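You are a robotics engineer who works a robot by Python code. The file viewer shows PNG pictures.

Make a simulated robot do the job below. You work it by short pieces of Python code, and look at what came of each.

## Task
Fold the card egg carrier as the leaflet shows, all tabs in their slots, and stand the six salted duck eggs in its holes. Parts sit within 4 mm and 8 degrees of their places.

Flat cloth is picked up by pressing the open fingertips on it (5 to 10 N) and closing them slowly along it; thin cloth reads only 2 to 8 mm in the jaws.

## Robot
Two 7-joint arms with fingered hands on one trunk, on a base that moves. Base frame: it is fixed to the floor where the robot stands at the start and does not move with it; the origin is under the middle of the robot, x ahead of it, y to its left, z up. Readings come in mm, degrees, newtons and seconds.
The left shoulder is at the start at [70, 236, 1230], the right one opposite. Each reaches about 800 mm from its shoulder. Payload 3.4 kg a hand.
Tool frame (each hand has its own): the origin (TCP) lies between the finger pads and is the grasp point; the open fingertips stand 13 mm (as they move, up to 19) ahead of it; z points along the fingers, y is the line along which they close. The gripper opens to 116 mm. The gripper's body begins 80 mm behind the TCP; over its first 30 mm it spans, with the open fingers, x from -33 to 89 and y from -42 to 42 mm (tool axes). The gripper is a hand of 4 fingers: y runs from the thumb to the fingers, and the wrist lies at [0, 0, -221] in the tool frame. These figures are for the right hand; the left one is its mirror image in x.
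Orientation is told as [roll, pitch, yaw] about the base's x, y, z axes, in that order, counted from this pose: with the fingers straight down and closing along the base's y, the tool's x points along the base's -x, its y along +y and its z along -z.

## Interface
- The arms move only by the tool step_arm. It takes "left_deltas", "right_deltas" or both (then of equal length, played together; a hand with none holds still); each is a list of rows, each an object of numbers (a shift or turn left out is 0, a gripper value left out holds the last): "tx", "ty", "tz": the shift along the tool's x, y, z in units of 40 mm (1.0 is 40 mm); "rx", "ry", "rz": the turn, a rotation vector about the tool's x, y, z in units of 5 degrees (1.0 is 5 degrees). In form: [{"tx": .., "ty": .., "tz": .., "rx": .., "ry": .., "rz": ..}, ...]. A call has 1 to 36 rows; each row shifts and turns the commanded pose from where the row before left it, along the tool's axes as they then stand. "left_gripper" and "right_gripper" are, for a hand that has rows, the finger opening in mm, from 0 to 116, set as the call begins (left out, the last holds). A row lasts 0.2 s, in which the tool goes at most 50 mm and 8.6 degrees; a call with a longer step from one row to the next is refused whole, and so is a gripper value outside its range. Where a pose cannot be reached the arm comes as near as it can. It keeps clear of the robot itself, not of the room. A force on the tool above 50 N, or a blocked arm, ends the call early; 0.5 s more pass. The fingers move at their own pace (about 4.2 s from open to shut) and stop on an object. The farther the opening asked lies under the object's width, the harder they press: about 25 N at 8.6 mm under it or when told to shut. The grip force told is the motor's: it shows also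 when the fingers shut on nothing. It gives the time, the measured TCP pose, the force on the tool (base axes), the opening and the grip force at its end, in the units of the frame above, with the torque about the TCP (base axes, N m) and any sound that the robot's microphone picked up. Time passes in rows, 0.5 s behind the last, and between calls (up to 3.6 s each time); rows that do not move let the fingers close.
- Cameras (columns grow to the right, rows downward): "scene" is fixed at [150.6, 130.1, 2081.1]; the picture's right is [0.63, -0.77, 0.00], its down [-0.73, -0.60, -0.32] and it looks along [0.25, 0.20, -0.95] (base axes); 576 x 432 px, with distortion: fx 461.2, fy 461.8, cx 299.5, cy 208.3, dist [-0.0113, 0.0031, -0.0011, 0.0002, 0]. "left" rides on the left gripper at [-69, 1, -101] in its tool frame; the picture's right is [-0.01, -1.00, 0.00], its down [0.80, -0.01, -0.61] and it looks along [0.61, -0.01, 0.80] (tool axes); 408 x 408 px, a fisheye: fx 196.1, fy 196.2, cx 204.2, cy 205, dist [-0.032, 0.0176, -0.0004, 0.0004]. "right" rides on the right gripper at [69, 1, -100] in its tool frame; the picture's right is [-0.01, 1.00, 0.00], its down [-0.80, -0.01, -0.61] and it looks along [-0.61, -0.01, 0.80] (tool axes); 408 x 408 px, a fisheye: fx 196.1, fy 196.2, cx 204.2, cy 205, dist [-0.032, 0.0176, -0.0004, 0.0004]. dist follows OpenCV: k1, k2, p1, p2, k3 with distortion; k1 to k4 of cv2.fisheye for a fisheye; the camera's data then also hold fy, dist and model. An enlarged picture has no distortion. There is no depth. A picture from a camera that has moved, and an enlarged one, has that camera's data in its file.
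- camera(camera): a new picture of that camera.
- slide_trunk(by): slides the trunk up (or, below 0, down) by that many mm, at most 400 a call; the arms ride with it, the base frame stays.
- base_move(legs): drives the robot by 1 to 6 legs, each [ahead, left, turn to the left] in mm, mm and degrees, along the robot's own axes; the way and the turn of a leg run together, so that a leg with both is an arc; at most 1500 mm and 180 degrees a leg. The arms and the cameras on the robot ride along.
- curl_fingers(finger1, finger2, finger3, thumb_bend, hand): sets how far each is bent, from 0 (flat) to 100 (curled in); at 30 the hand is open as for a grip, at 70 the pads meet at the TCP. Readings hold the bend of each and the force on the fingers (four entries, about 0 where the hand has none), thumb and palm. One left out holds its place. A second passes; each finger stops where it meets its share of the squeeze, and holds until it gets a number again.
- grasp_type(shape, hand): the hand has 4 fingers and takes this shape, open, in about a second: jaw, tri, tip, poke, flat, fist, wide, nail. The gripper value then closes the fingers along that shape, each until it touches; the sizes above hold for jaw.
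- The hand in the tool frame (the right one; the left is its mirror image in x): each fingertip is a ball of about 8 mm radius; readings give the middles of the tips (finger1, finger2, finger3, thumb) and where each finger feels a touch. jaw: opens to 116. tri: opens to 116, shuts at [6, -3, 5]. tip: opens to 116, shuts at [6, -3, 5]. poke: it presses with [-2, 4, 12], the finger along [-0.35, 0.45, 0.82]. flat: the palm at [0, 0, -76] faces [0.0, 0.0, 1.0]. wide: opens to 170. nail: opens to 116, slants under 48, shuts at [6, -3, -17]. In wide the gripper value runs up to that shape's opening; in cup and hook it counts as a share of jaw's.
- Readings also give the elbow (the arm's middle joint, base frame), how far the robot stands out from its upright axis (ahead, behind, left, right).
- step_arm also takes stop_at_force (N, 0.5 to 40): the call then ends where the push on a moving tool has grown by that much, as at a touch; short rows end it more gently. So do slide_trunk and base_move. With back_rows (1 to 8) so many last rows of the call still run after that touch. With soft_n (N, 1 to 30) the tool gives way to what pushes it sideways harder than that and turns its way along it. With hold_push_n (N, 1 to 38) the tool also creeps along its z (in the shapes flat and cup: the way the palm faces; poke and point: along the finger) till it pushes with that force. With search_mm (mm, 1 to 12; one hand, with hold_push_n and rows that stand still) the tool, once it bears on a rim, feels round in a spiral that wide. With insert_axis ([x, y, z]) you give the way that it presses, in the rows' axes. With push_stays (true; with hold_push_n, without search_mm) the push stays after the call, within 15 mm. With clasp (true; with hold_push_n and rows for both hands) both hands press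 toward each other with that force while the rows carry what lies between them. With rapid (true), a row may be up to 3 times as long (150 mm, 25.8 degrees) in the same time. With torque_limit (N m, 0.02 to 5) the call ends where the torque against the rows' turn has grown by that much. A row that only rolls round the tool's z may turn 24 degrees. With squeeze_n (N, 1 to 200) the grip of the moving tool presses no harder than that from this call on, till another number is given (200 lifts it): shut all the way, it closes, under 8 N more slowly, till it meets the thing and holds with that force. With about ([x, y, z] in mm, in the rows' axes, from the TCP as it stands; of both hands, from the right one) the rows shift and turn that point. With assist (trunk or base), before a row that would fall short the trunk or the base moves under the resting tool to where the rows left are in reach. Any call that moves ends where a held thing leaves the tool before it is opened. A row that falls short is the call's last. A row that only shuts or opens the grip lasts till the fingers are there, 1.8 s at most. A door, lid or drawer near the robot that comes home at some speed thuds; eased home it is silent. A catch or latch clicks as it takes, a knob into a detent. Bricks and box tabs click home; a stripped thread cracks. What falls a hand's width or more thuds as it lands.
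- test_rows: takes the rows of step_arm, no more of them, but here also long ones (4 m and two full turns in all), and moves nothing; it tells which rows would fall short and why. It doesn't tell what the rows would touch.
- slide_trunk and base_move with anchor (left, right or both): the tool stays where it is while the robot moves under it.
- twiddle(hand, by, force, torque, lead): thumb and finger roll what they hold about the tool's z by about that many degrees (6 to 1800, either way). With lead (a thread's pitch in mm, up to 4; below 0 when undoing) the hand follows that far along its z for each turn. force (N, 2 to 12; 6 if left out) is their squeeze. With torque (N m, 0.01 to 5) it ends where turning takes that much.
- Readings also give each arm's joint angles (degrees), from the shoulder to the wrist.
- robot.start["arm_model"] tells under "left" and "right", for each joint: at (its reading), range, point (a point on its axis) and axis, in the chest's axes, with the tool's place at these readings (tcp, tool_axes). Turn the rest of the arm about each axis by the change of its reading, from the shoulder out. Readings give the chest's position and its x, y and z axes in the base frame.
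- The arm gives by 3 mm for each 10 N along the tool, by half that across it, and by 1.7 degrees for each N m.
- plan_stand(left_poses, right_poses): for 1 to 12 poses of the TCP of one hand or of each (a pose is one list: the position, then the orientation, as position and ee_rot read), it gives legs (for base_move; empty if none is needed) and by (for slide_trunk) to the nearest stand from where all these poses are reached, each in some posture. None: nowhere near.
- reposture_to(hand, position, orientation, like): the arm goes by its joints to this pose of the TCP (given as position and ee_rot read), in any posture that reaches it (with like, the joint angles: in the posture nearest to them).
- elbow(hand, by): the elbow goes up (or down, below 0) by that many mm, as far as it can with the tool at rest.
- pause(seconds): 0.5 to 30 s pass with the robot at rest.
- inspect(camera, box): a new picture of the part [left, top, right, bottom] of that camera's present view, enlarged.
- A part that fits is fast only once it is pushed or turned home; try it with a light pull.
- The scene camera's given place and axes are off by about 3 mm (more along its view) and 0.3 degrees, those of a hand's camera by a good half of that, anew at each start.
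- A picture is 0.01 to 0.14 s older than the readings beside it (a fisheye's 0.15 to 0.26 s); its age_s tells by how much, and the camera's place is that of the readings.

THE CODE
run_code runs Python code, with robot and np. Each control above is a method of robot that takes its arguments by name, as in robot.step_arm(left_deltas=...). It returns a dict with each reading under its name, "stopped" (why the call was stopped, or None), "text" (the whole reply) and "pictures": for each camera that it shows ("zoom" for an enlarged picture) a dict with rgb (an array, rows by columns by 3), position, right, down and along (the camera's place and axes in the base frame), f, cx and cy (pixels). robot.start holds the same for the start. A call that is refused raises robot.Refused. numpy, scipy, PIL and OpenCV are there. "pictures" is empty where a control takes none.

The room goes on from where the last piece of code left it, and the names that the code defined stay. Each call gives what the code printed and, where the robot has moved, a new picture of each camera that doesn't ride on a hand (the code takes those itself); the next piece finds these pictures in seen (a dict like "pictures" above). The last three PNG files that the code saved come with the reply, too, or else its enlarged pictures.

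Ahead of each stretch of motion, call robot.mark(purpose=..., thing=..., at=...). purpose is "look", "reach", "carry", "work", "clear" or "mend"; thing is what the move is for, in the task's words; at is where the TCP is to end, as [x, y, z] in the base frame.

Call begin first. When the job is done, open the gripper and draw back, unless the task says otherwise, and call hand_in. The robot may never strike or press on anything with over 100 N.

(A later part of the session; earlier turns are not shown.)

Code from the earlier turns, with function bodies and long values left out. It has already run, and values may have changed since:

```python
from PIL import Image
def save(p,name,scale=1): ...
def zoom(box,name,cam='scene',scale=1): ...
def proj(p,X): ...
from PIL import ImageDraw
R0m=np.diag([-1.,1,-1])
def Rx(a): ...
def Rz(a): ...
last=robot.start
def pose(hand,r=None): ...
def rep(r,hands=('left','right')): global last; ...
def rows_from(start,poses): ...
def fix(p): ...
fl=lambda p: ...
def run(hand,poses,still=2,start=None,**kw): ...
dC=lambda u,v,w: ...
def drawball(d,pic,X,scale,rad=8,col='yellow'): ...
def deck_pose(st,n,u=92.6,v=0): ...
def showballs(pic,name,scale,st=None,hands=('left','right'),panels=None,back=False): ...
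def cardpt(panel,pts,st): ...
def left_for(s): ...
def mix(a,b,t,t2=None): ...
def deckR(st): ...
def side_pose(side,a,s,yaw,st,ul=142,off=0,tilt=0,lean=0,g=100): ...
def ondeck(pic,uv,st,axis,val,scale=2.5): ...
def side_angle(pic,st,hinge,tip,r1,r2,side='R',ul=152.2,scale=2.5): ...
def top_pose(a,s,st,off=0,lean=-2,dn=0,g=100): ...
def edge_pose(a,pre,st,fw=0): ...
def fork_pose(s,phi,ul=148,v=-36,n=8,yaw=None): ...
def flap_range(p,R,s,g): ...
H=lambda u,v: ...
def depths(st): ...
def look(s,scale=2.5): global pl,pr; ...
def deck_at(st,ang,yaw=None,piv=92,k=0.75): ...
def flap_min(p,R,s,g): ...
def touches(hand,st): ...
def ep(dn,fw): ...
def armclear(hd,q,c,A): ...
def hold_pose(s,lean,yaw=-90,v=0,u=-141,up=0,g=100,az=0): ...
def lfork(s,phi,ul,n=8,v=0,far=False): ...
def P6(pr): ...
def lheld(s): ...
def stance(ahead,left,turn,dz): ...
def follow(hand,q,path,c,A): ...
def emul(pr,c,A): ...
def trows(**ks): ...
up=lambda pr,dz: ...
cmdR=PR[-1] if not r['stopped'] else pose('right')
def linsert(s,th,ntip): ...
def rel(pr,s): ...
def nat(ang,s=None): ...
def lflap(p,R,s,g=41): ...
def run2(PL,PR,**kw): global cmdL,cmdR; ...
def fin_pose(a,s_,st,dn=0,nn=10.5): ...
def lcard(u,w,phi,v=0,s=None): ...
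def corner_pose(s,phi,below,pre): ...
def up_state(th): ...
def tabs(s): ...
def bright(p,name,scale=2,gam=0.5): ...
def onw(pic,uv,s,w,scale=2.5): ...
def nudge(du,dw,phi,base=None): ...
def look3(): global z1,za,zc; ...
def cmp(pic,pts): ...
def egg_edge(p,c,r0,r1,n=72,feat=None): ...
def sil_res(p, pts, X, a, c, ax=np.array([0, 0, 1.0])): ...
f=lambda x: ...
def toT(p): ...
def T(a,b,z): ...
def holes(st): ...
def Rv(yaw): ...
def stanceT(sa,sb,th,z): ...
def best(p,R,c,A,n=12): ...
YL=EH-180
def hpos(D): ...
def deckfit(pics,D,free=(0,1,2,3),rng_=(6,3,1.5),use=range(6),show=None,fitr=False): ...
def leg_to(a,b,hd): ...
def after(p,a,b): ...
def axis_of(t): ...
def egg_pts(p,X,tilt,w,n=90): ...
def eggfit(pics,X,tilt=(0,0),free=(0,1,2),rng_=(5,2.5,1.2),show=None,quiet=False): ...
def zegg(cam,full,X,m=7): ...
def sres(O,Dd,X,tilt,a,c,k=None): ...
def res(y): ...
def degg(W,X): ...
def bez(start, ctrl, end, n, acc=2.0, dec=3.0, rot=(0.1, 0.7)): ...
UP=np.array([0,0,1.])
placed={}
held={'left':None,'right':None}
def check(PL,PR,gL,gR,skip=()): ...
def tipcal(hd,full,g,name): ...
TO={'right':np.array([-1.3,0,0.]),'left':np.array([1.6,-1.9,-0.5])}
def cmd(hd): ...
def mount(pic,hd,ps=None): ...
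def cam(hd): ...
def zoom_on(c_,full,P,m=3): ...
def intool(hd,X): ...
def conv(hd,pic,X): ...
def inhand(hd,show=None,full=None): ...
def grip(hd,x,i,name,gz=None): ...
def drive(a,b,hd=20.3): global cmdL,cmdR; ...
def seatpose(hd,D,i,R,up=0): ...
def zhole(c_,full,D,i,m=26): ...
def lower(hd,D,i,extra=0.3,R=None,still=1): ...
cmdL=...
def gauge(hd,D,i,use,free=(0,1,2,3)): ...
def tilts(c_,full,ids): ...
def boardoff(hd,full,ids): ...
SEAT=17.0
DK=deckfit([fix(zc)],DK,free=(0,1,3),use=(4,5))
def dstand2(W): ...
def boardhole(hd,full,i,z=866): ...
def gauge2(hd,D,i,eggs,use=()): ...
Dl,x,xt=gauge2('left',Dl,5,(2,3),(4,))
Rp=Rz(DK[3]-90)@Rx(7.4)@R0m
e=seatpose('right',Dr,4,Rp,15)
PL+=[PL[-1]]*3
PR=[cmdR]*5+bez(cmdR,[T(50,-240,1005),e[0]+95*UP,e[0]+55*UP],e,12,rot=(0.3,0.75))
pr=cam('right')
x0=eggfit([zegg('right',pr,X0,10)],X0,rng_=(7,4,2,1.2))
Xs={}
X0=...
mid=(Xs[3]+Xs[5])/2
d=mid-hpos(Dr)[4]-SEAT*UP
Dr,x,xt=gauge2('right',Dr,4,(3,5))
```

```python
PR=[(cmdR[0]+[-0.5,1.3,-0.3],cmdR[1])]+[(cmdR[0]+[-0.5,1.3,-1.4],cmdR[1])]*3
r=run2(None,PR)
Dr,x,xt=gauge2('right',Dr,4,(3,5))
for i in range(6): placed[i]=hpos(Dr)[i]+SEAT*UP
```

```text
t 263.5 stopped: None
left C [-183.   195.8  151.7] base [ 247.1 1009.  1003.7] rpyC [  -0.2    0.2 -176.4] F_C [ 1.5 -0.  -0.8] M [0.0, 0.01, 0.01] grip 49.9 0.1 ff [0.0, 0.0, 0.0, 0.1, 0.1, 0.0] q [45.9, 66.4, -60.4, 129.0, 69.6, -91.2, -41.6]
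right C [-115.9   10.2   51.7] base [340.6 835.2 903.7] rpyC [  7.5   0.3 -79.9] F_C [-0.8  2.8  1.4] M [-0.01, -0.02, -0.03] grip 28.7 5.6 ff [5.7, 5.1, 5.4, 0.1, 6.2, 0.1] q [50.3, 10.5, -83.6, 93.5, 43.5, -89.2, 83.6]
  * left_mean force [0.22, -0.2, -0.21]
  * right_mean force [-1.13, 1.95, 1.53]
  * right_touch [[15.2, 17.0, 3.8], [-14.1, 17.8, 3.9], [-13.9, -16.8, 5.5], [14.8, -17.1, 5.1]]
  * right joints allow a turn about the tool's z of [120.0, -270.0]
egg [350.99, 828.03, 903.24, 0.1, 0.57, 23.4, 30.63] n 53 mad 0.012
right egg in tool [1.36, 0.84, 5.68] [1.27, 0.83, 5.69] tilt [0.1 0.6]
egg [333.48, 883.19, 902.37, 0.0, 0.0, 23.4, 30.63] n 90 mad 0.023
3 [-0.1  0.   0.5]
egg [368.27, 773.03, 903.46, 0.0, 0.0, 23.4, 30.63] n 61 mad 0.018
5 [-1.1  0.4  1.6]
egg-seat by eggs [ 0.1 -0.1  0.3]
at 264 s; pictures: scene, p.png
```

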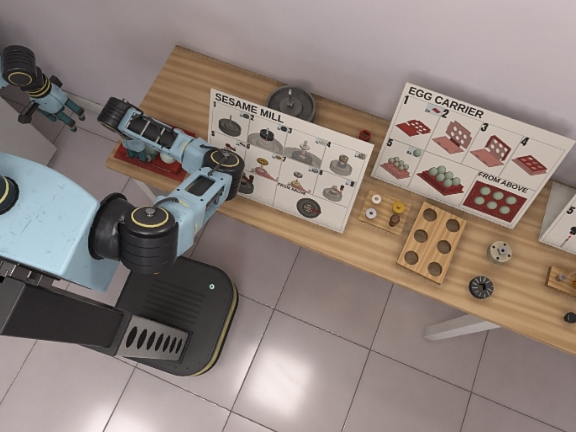

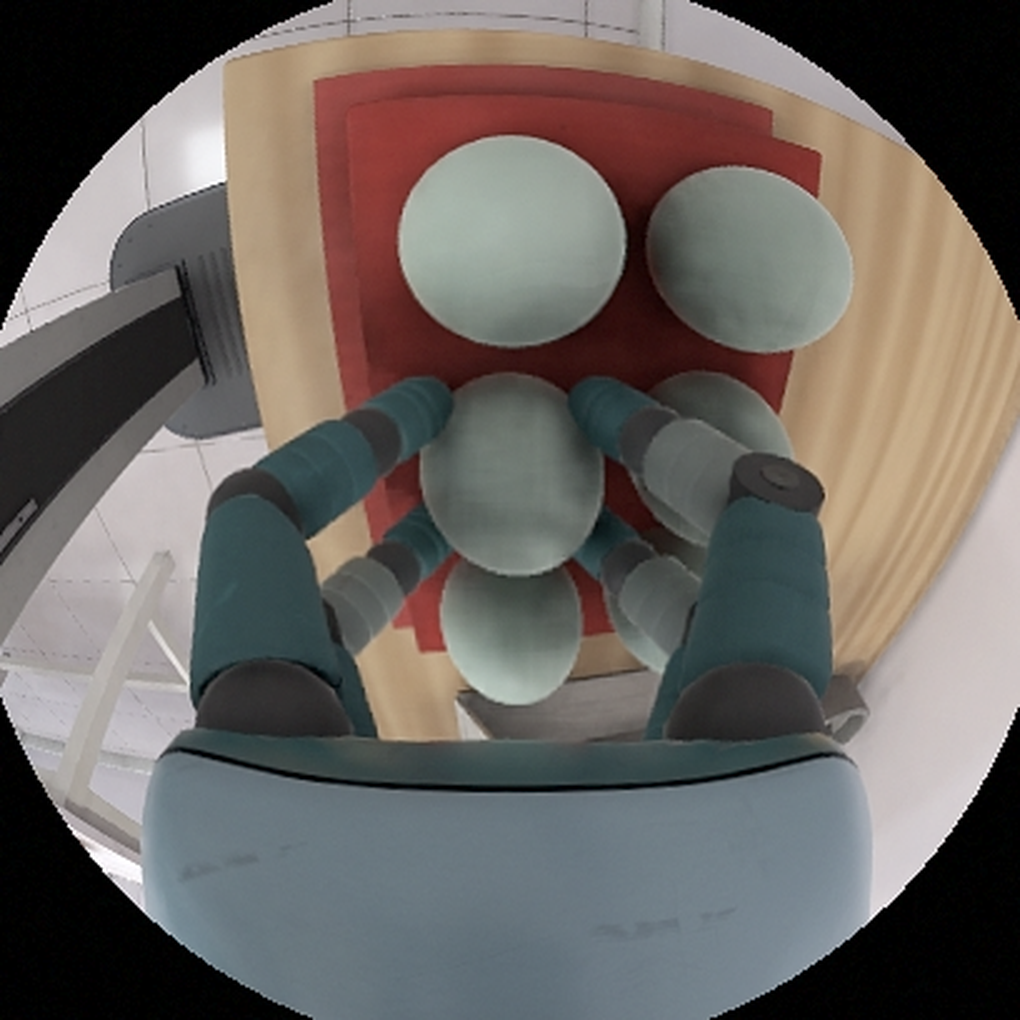

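```python
held['right']=None
for i in range(6): placed[i]=hpos(Dr)[i]+SEAT*UP-cmdR[1]@TO['right']
PR=[cmdR]*3+bez(cmdR,[cmdR[0]+65*UP,cmdR[0]+100*UP],(T(30,-205,1012),Rv(DK[3]-90)),9,acc=3,dec=2,rot=(0.4,0.95))
for g in (40,42,44): check(None,PR,50,g)
```

```text
left margin 15.6 err 0.0 stand 314 arm 413 {} steps [0. 0. 0. 0. 0. 0. 0. 0. 0. 0. 0. 0.]
right margin 17.9 err 0.0 stand 100 arm 165 {'h0': 19.1, 'h1': 4.4, 'h3': 17.0, 'h2': 17.9, 'h5': 15.8, 'h4': 1.6} steps [ 0.   0.   0.   4.2 12.6 21.1 25.2 25.  25.1 25.2 18.9  6.3]
hands [55, 55, 55, 54, 50, 48, 56, 73, 94, 114, 129, 134]
left margin 15.6 err 0.0 stand 314 arm 413 {} steps [0. 0. 0. 0. 0. 0. 0. 0. 0. 0. 0. 0.]
right margin 17.9 err 0.0 stand 99 arm 165 {'h0': 18.6, 'h1': 3.7, 'h3': 17.6, 'h2': 17.4, 'h5': 16.4, 'h4': 2.5} steps [ 0.   0.   0.   4.2 12.6 21.1 25.2 25.  25.1 25.2 18.9  6.3]
hands [55, 55, 55, 54, 50, 48, 56, 73, 94, 114, 129, 134]
left margin 15.6 err 0.0 stand 314 arm 413 {} steps [0. 0. 0. 0. 0. 0. 0. 0. 0. 0. 0. 0.]
right margin 17.9 err 0.0 stand 99 arm 165 {'h0': 18.0, 'h1': 3.0, 'h3': 18.2, 'h2': 16.9, 'h5': 17.0, 'h4': 3.3} steps [ 0.   0.   0.   4.2 12.6 21.1 25.2 25.  25.1 25.2 18.9  6.3]
hands [55, 55, 55, 54, 50, 48, 56, 73, 94, 114, 129, 134]
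at 264 s; pictures: none, as the robot has not moved
```

```python
robot.mark(purpose='clear',thing='salted duck egg in the front middle hole',at=fl(PR[-1][0]))
r=run2(None,PR,right_gripper=41)
pr=cam('right'); bright(pr,'pr.png',2.5,0.8); pl=cam('left'); bright(pl,'pl.png',2.5,0.8)
tilts('right',pr,range(6))
```

```text
t 267.1 stopped: None
left C [-182.8  195.6  151.7] base [ 247.3 1008.8 1003.7] rpyC [  -0.2    0.2 -176.4] F_C [ 0.6 -0.4  0.6] M [-0.02, -0.01, 0.01] grip 49.9 0.0 ff [0.0, 0.0, 0.0, 0.0, 0.0, 0.0] q [45.9, 66.5, -60.4, 128.9, 69.7, -91.1, -41.7]
right C [-160.4  -70.2  153.8] base [ 308.4  749.2 1005.8] rpyC [  0.2   0.3 -79.8] F_C [ 0.3  0.2 -0.4] M [0.0, 0.04, 0.01] grip 41.7 0.1 ff [0.0, 0.1, 0.0, 0.1, 0.0, 0.0] q [58.4, 25.9, -78.8, 121.1, 63.3, -100.8, 92.4]
  * right joints allow a turn about the tool's z of [90.0, -270.0]
right 0 egg [387.17, 898.47, 902.23, 0.55, 0.96, 23.4, 30.63] n 66 mad 0.026
right 1 egg [404.6, 843.33, 902.71, 0.45, 0.83, 23.4, 30.63] n 69 mad 0.017
right 2 egg [421.93, 788.17, 903.37, 0.45, 0.68, 23.4, 30.63] n 62 mad 0.017
right 3 egg [332.0, 881.28, 902.48, 0.71, 1.05, 23.4, 30.63] n 90 mad 0.037
right 4 egg [349.51, 826.01, 903.29, 0.82, 1.23, 23.4, 30.63] n 90 mad 0.017
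right 5 egg [366.79, 770.84, 903.81, 0.75, 0.77, 23.4, 30.63] n 90 mad 0.017
at 267 s; pictures: scene, pr.png, pl.png
```

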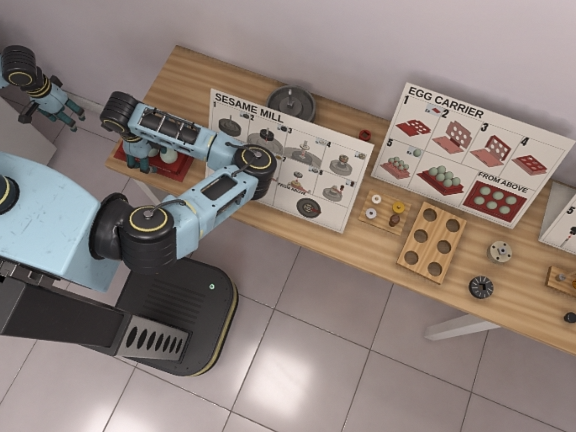

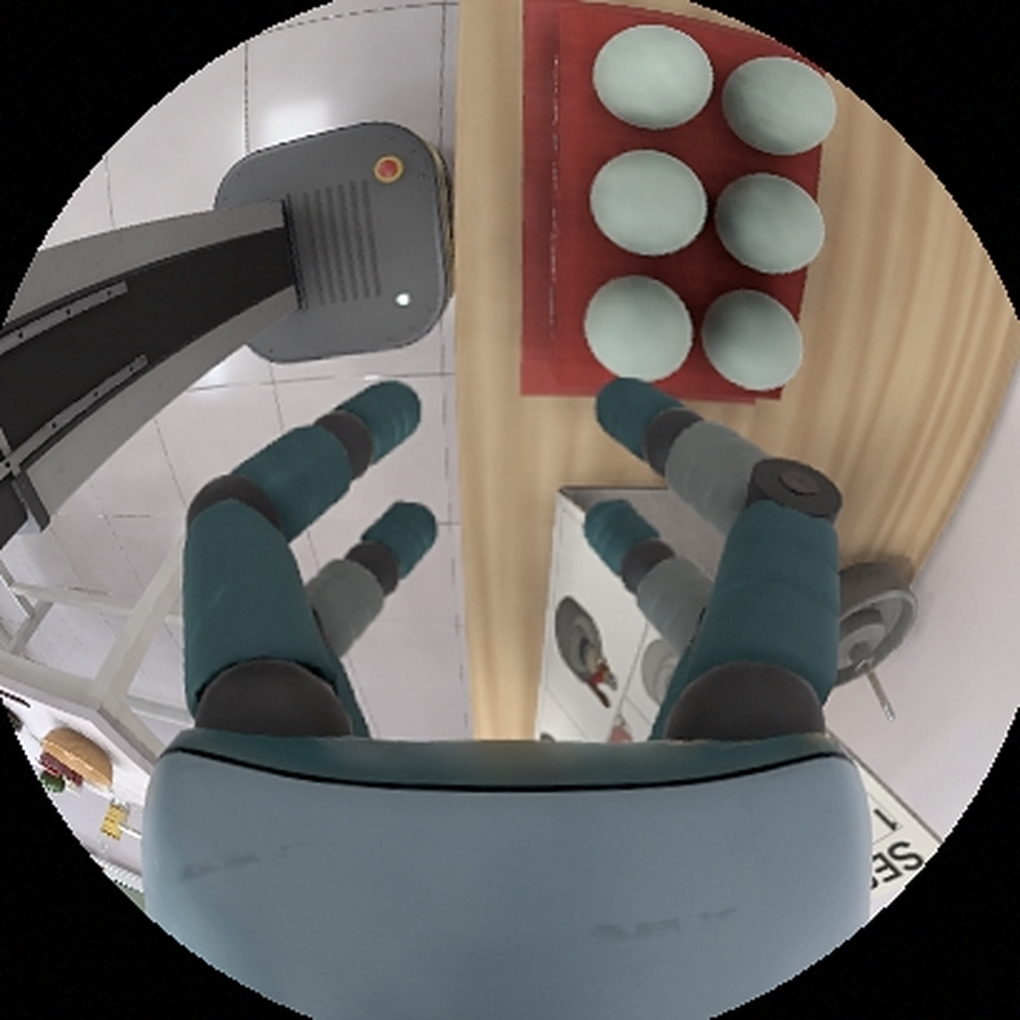

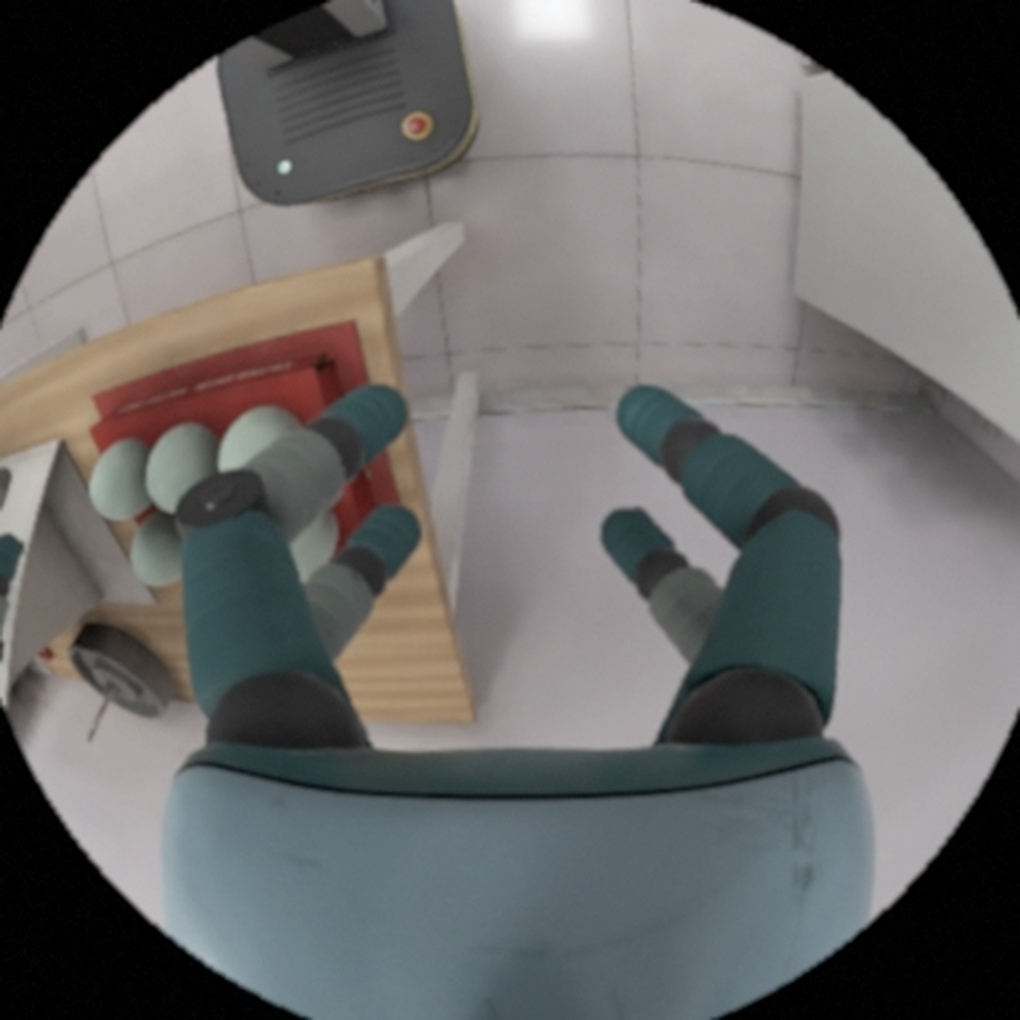

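```python
sc=cam('scene'); s0=robot.start['pictures']['scene']
x0,y0,h0=last['robot x, y, heading']
im=Image.fromarray(np.asarray(sc['rgb']).astype(np.uint8)).resize((1152,864),Image.LANCZOS); d=ImageDraw.Draw(im)
P=np.array([np.array([x0,y0,0])+Rz(h0)@[a-120,b,0] for a,b in ((205,205),(205,-205),(-263,-205),(-263,205),(205,205))])
d.line([tuple(q) for q in proj(sc,P)*2],fill='lime'); im.save('z1.png'); save(s0,'z2.png',2)
zf_=zoom([30,120,160,200],'z3.png','left'); bright(zf_,'z3.png',2.5,0.65)
```

```text
at 267 s; pictures: z1.png, z2.png, z3.png
```

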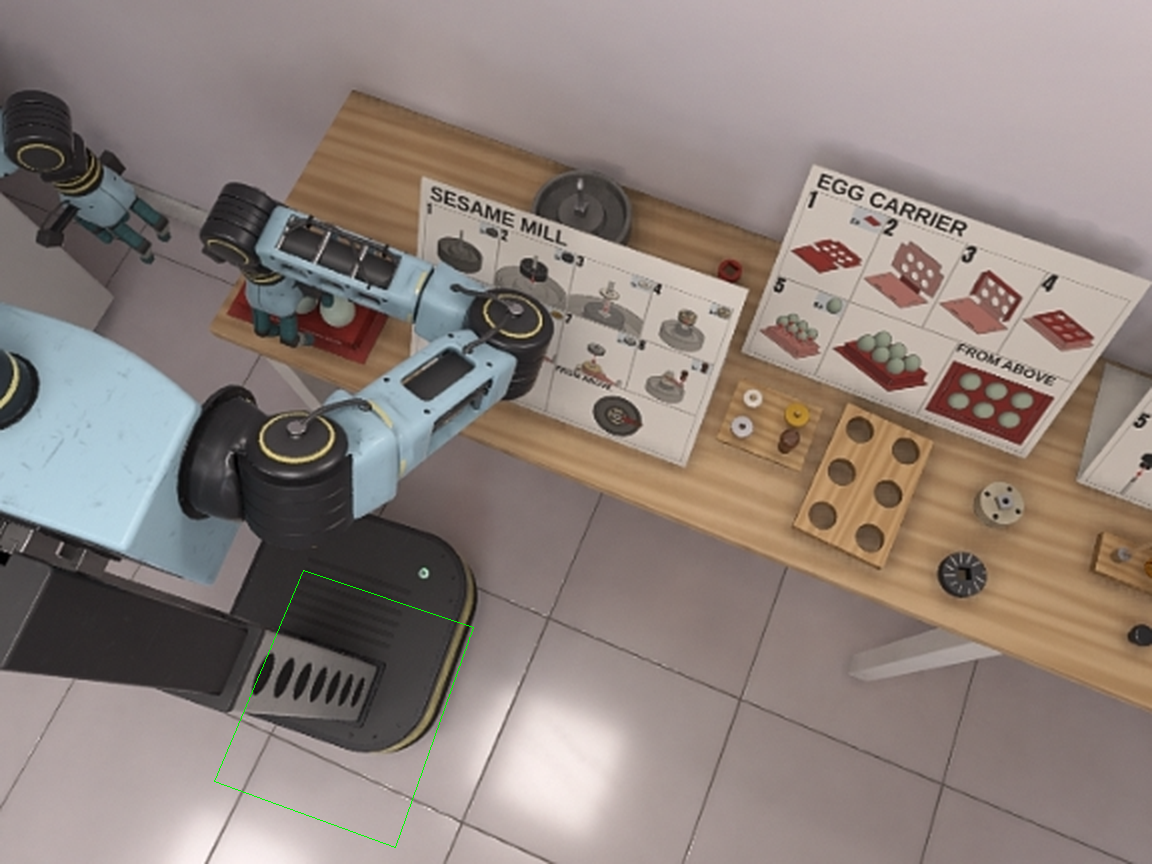

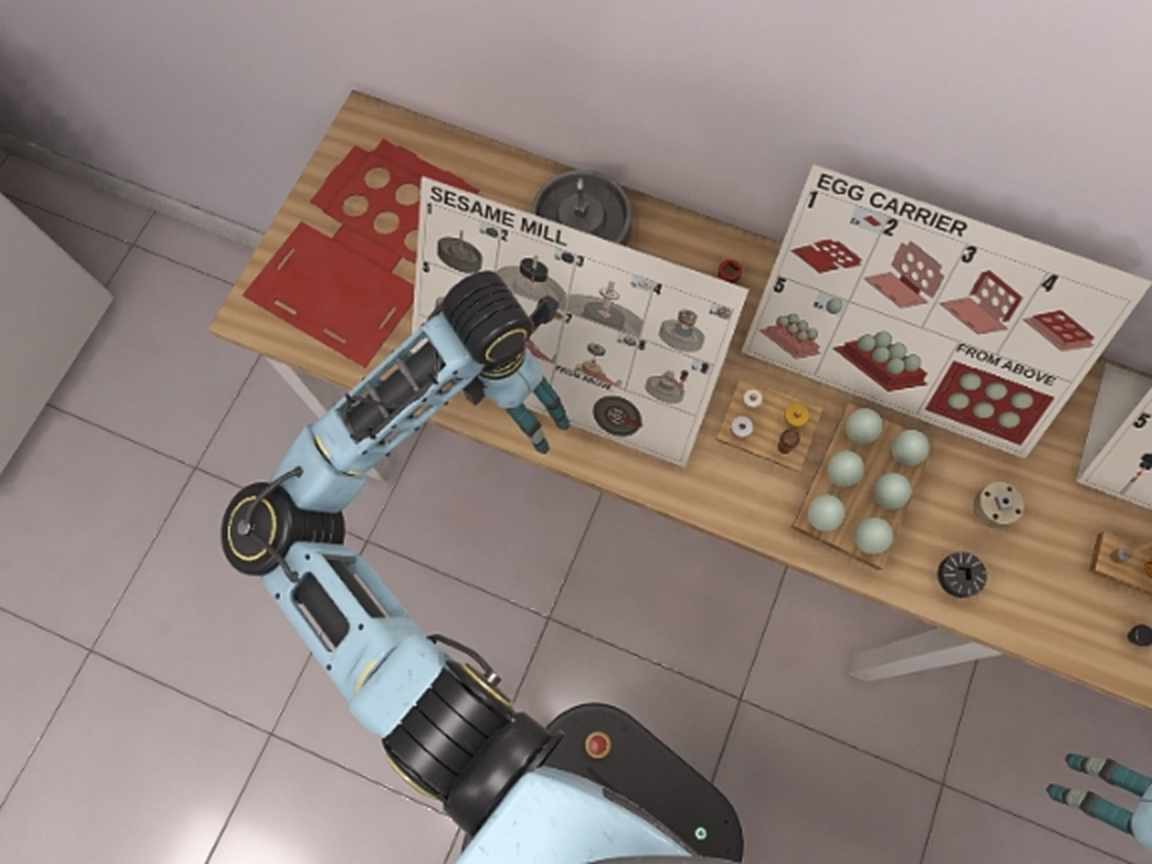

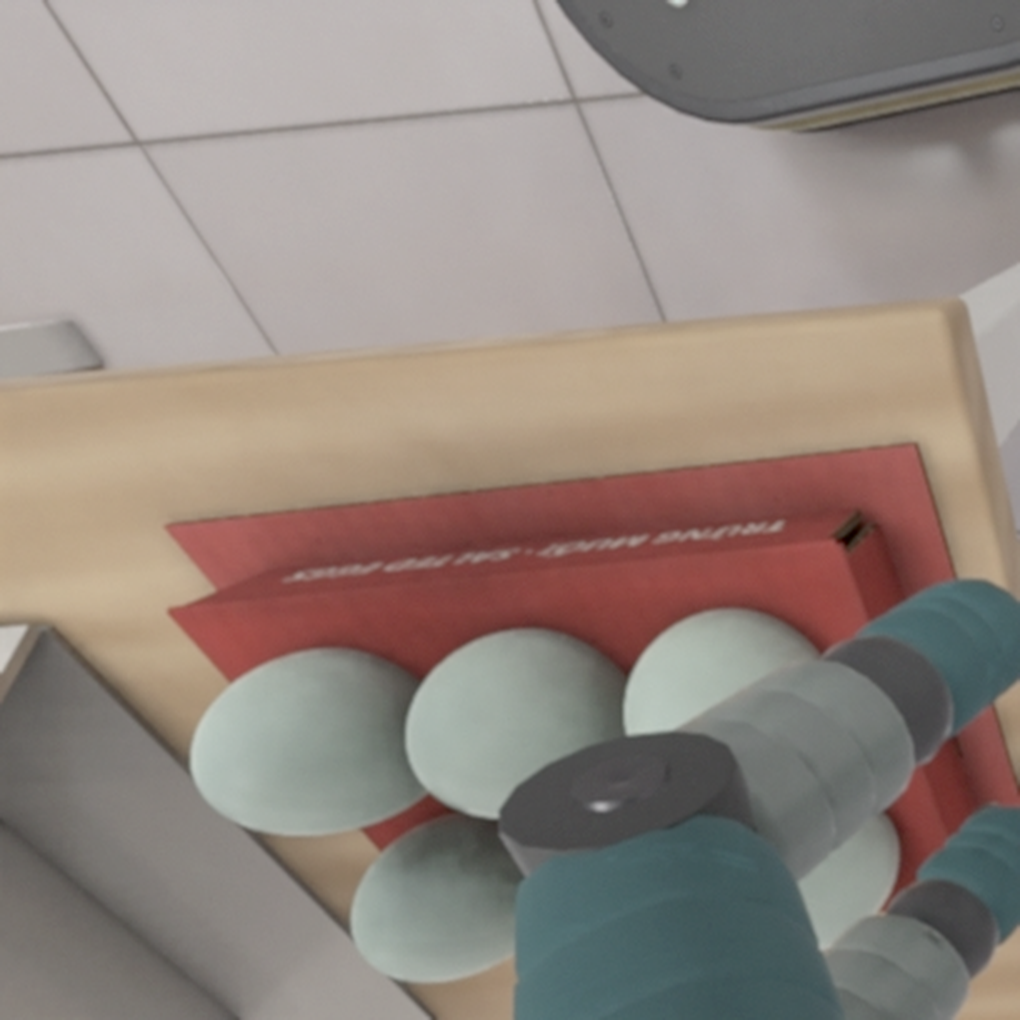

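```python
robot.mark(purpose='clear',thing='filled egg carrier',at=fl(pose('right')[0]+Rz(h0)@[-130,0,0]))
r=robot.base_move(legs=[[-130,0,0]]); rep(r)
zc=zoom([108,105,208,192],'z1.png','scene',2); zs_=fix(zc)
for i in range(6):
    X0=hpos(DK)[i]+SEAT*UP; x=eggfit([zs_],X0,free=(0,1),rng_=(3,1.5),quiet=True); x=eggfit([zs_],x[:3],free=(0,1,3,4),rng_=(1.5,1),quiet=True); print(i,x[:2]-X0[:2],x[3:5])
```

```text
t 268.8 stopped: None
left C [-310.7  166.4  154. ] base [ 125.   961.2 1006. ] rpyC [  -0.3    0.2 -176.5] F_C [ 0.7 -0.3  0.8] M [-0.01, 0.04, 0.0] grip 49.9 0.0 ff [0.1, 0.0, 0.0, 0.1, 0.0, 0.1] q [45.8, 66.6, -60.4, 129.2, 69.6, -91.1, -41.6]
right C [-289.   -99.9  154.4] base [ 185.5  700.9 1006.4] rpyC [  0.4   0.3 -79.9] F_C [ 0.2 -0.3  0.7] M [-0.02, 0.04, -0.01] grip 41.7 0.1 ff [0.0, 0.1, 0.1, 0.1, 0.0, 0.0] q [58.4, 25.8, -78.8, 121.0, 63.3, -100.8, 92.5]
0 [ 0.  -0.5] [1.  0.4]
1 [ 0.2 -0.4] [0.8 0.1]
2 [ 0.3 -0.4] [0.5 0.9]
3 [ 0.2 -0.8] [ 1.4 -0.1]
4 [ 0.3 -0.6] [1.  0.5]
5 [ 0.4 -0.8] [0.3 1.2]
at 269 s; pictures: scene, z1.png
```

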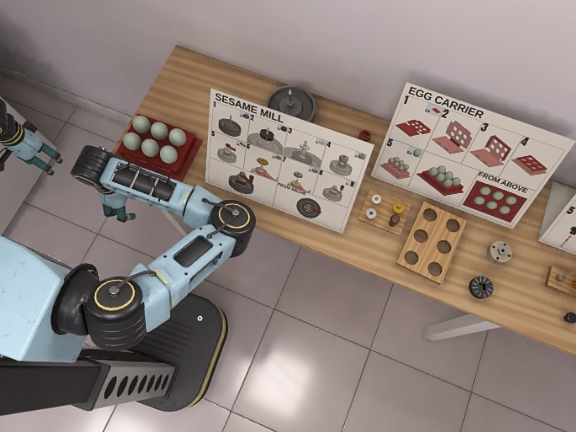

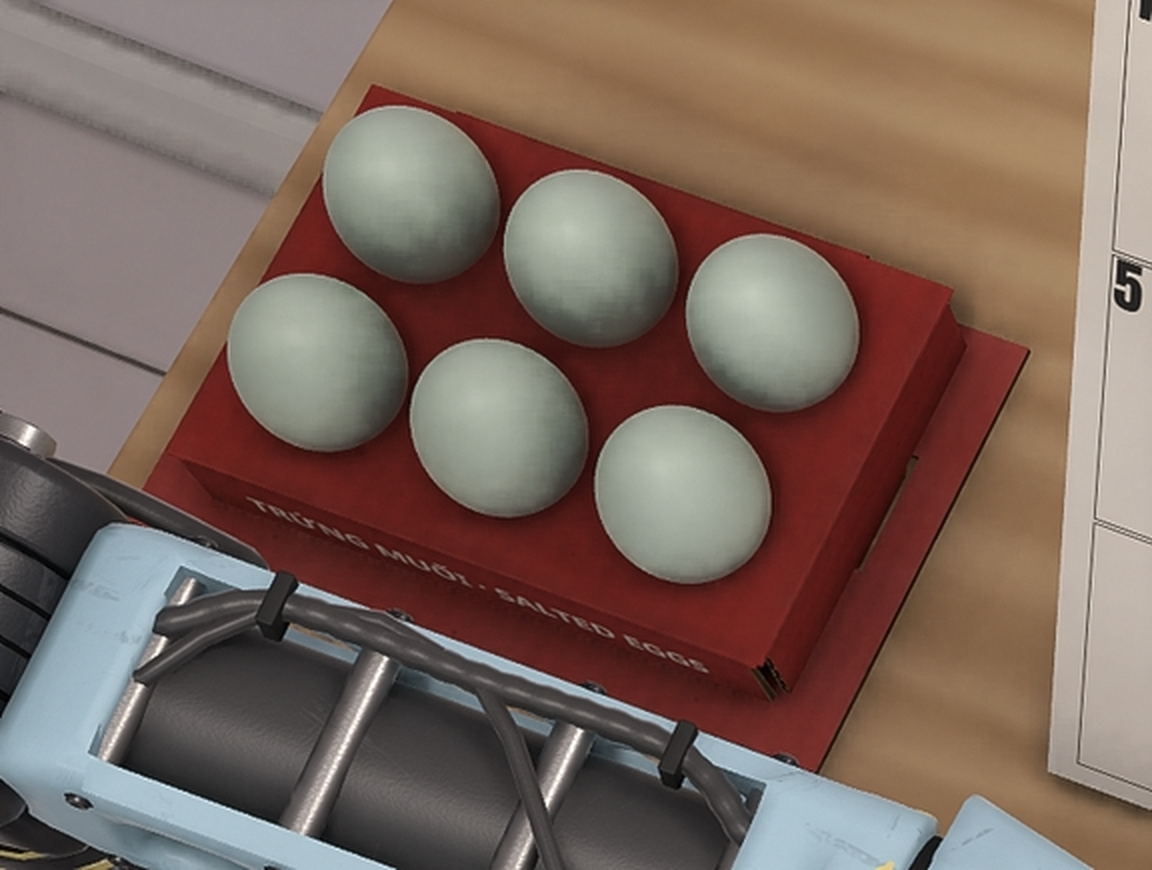

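Request:
hand_in()

```text
Handed in.
```

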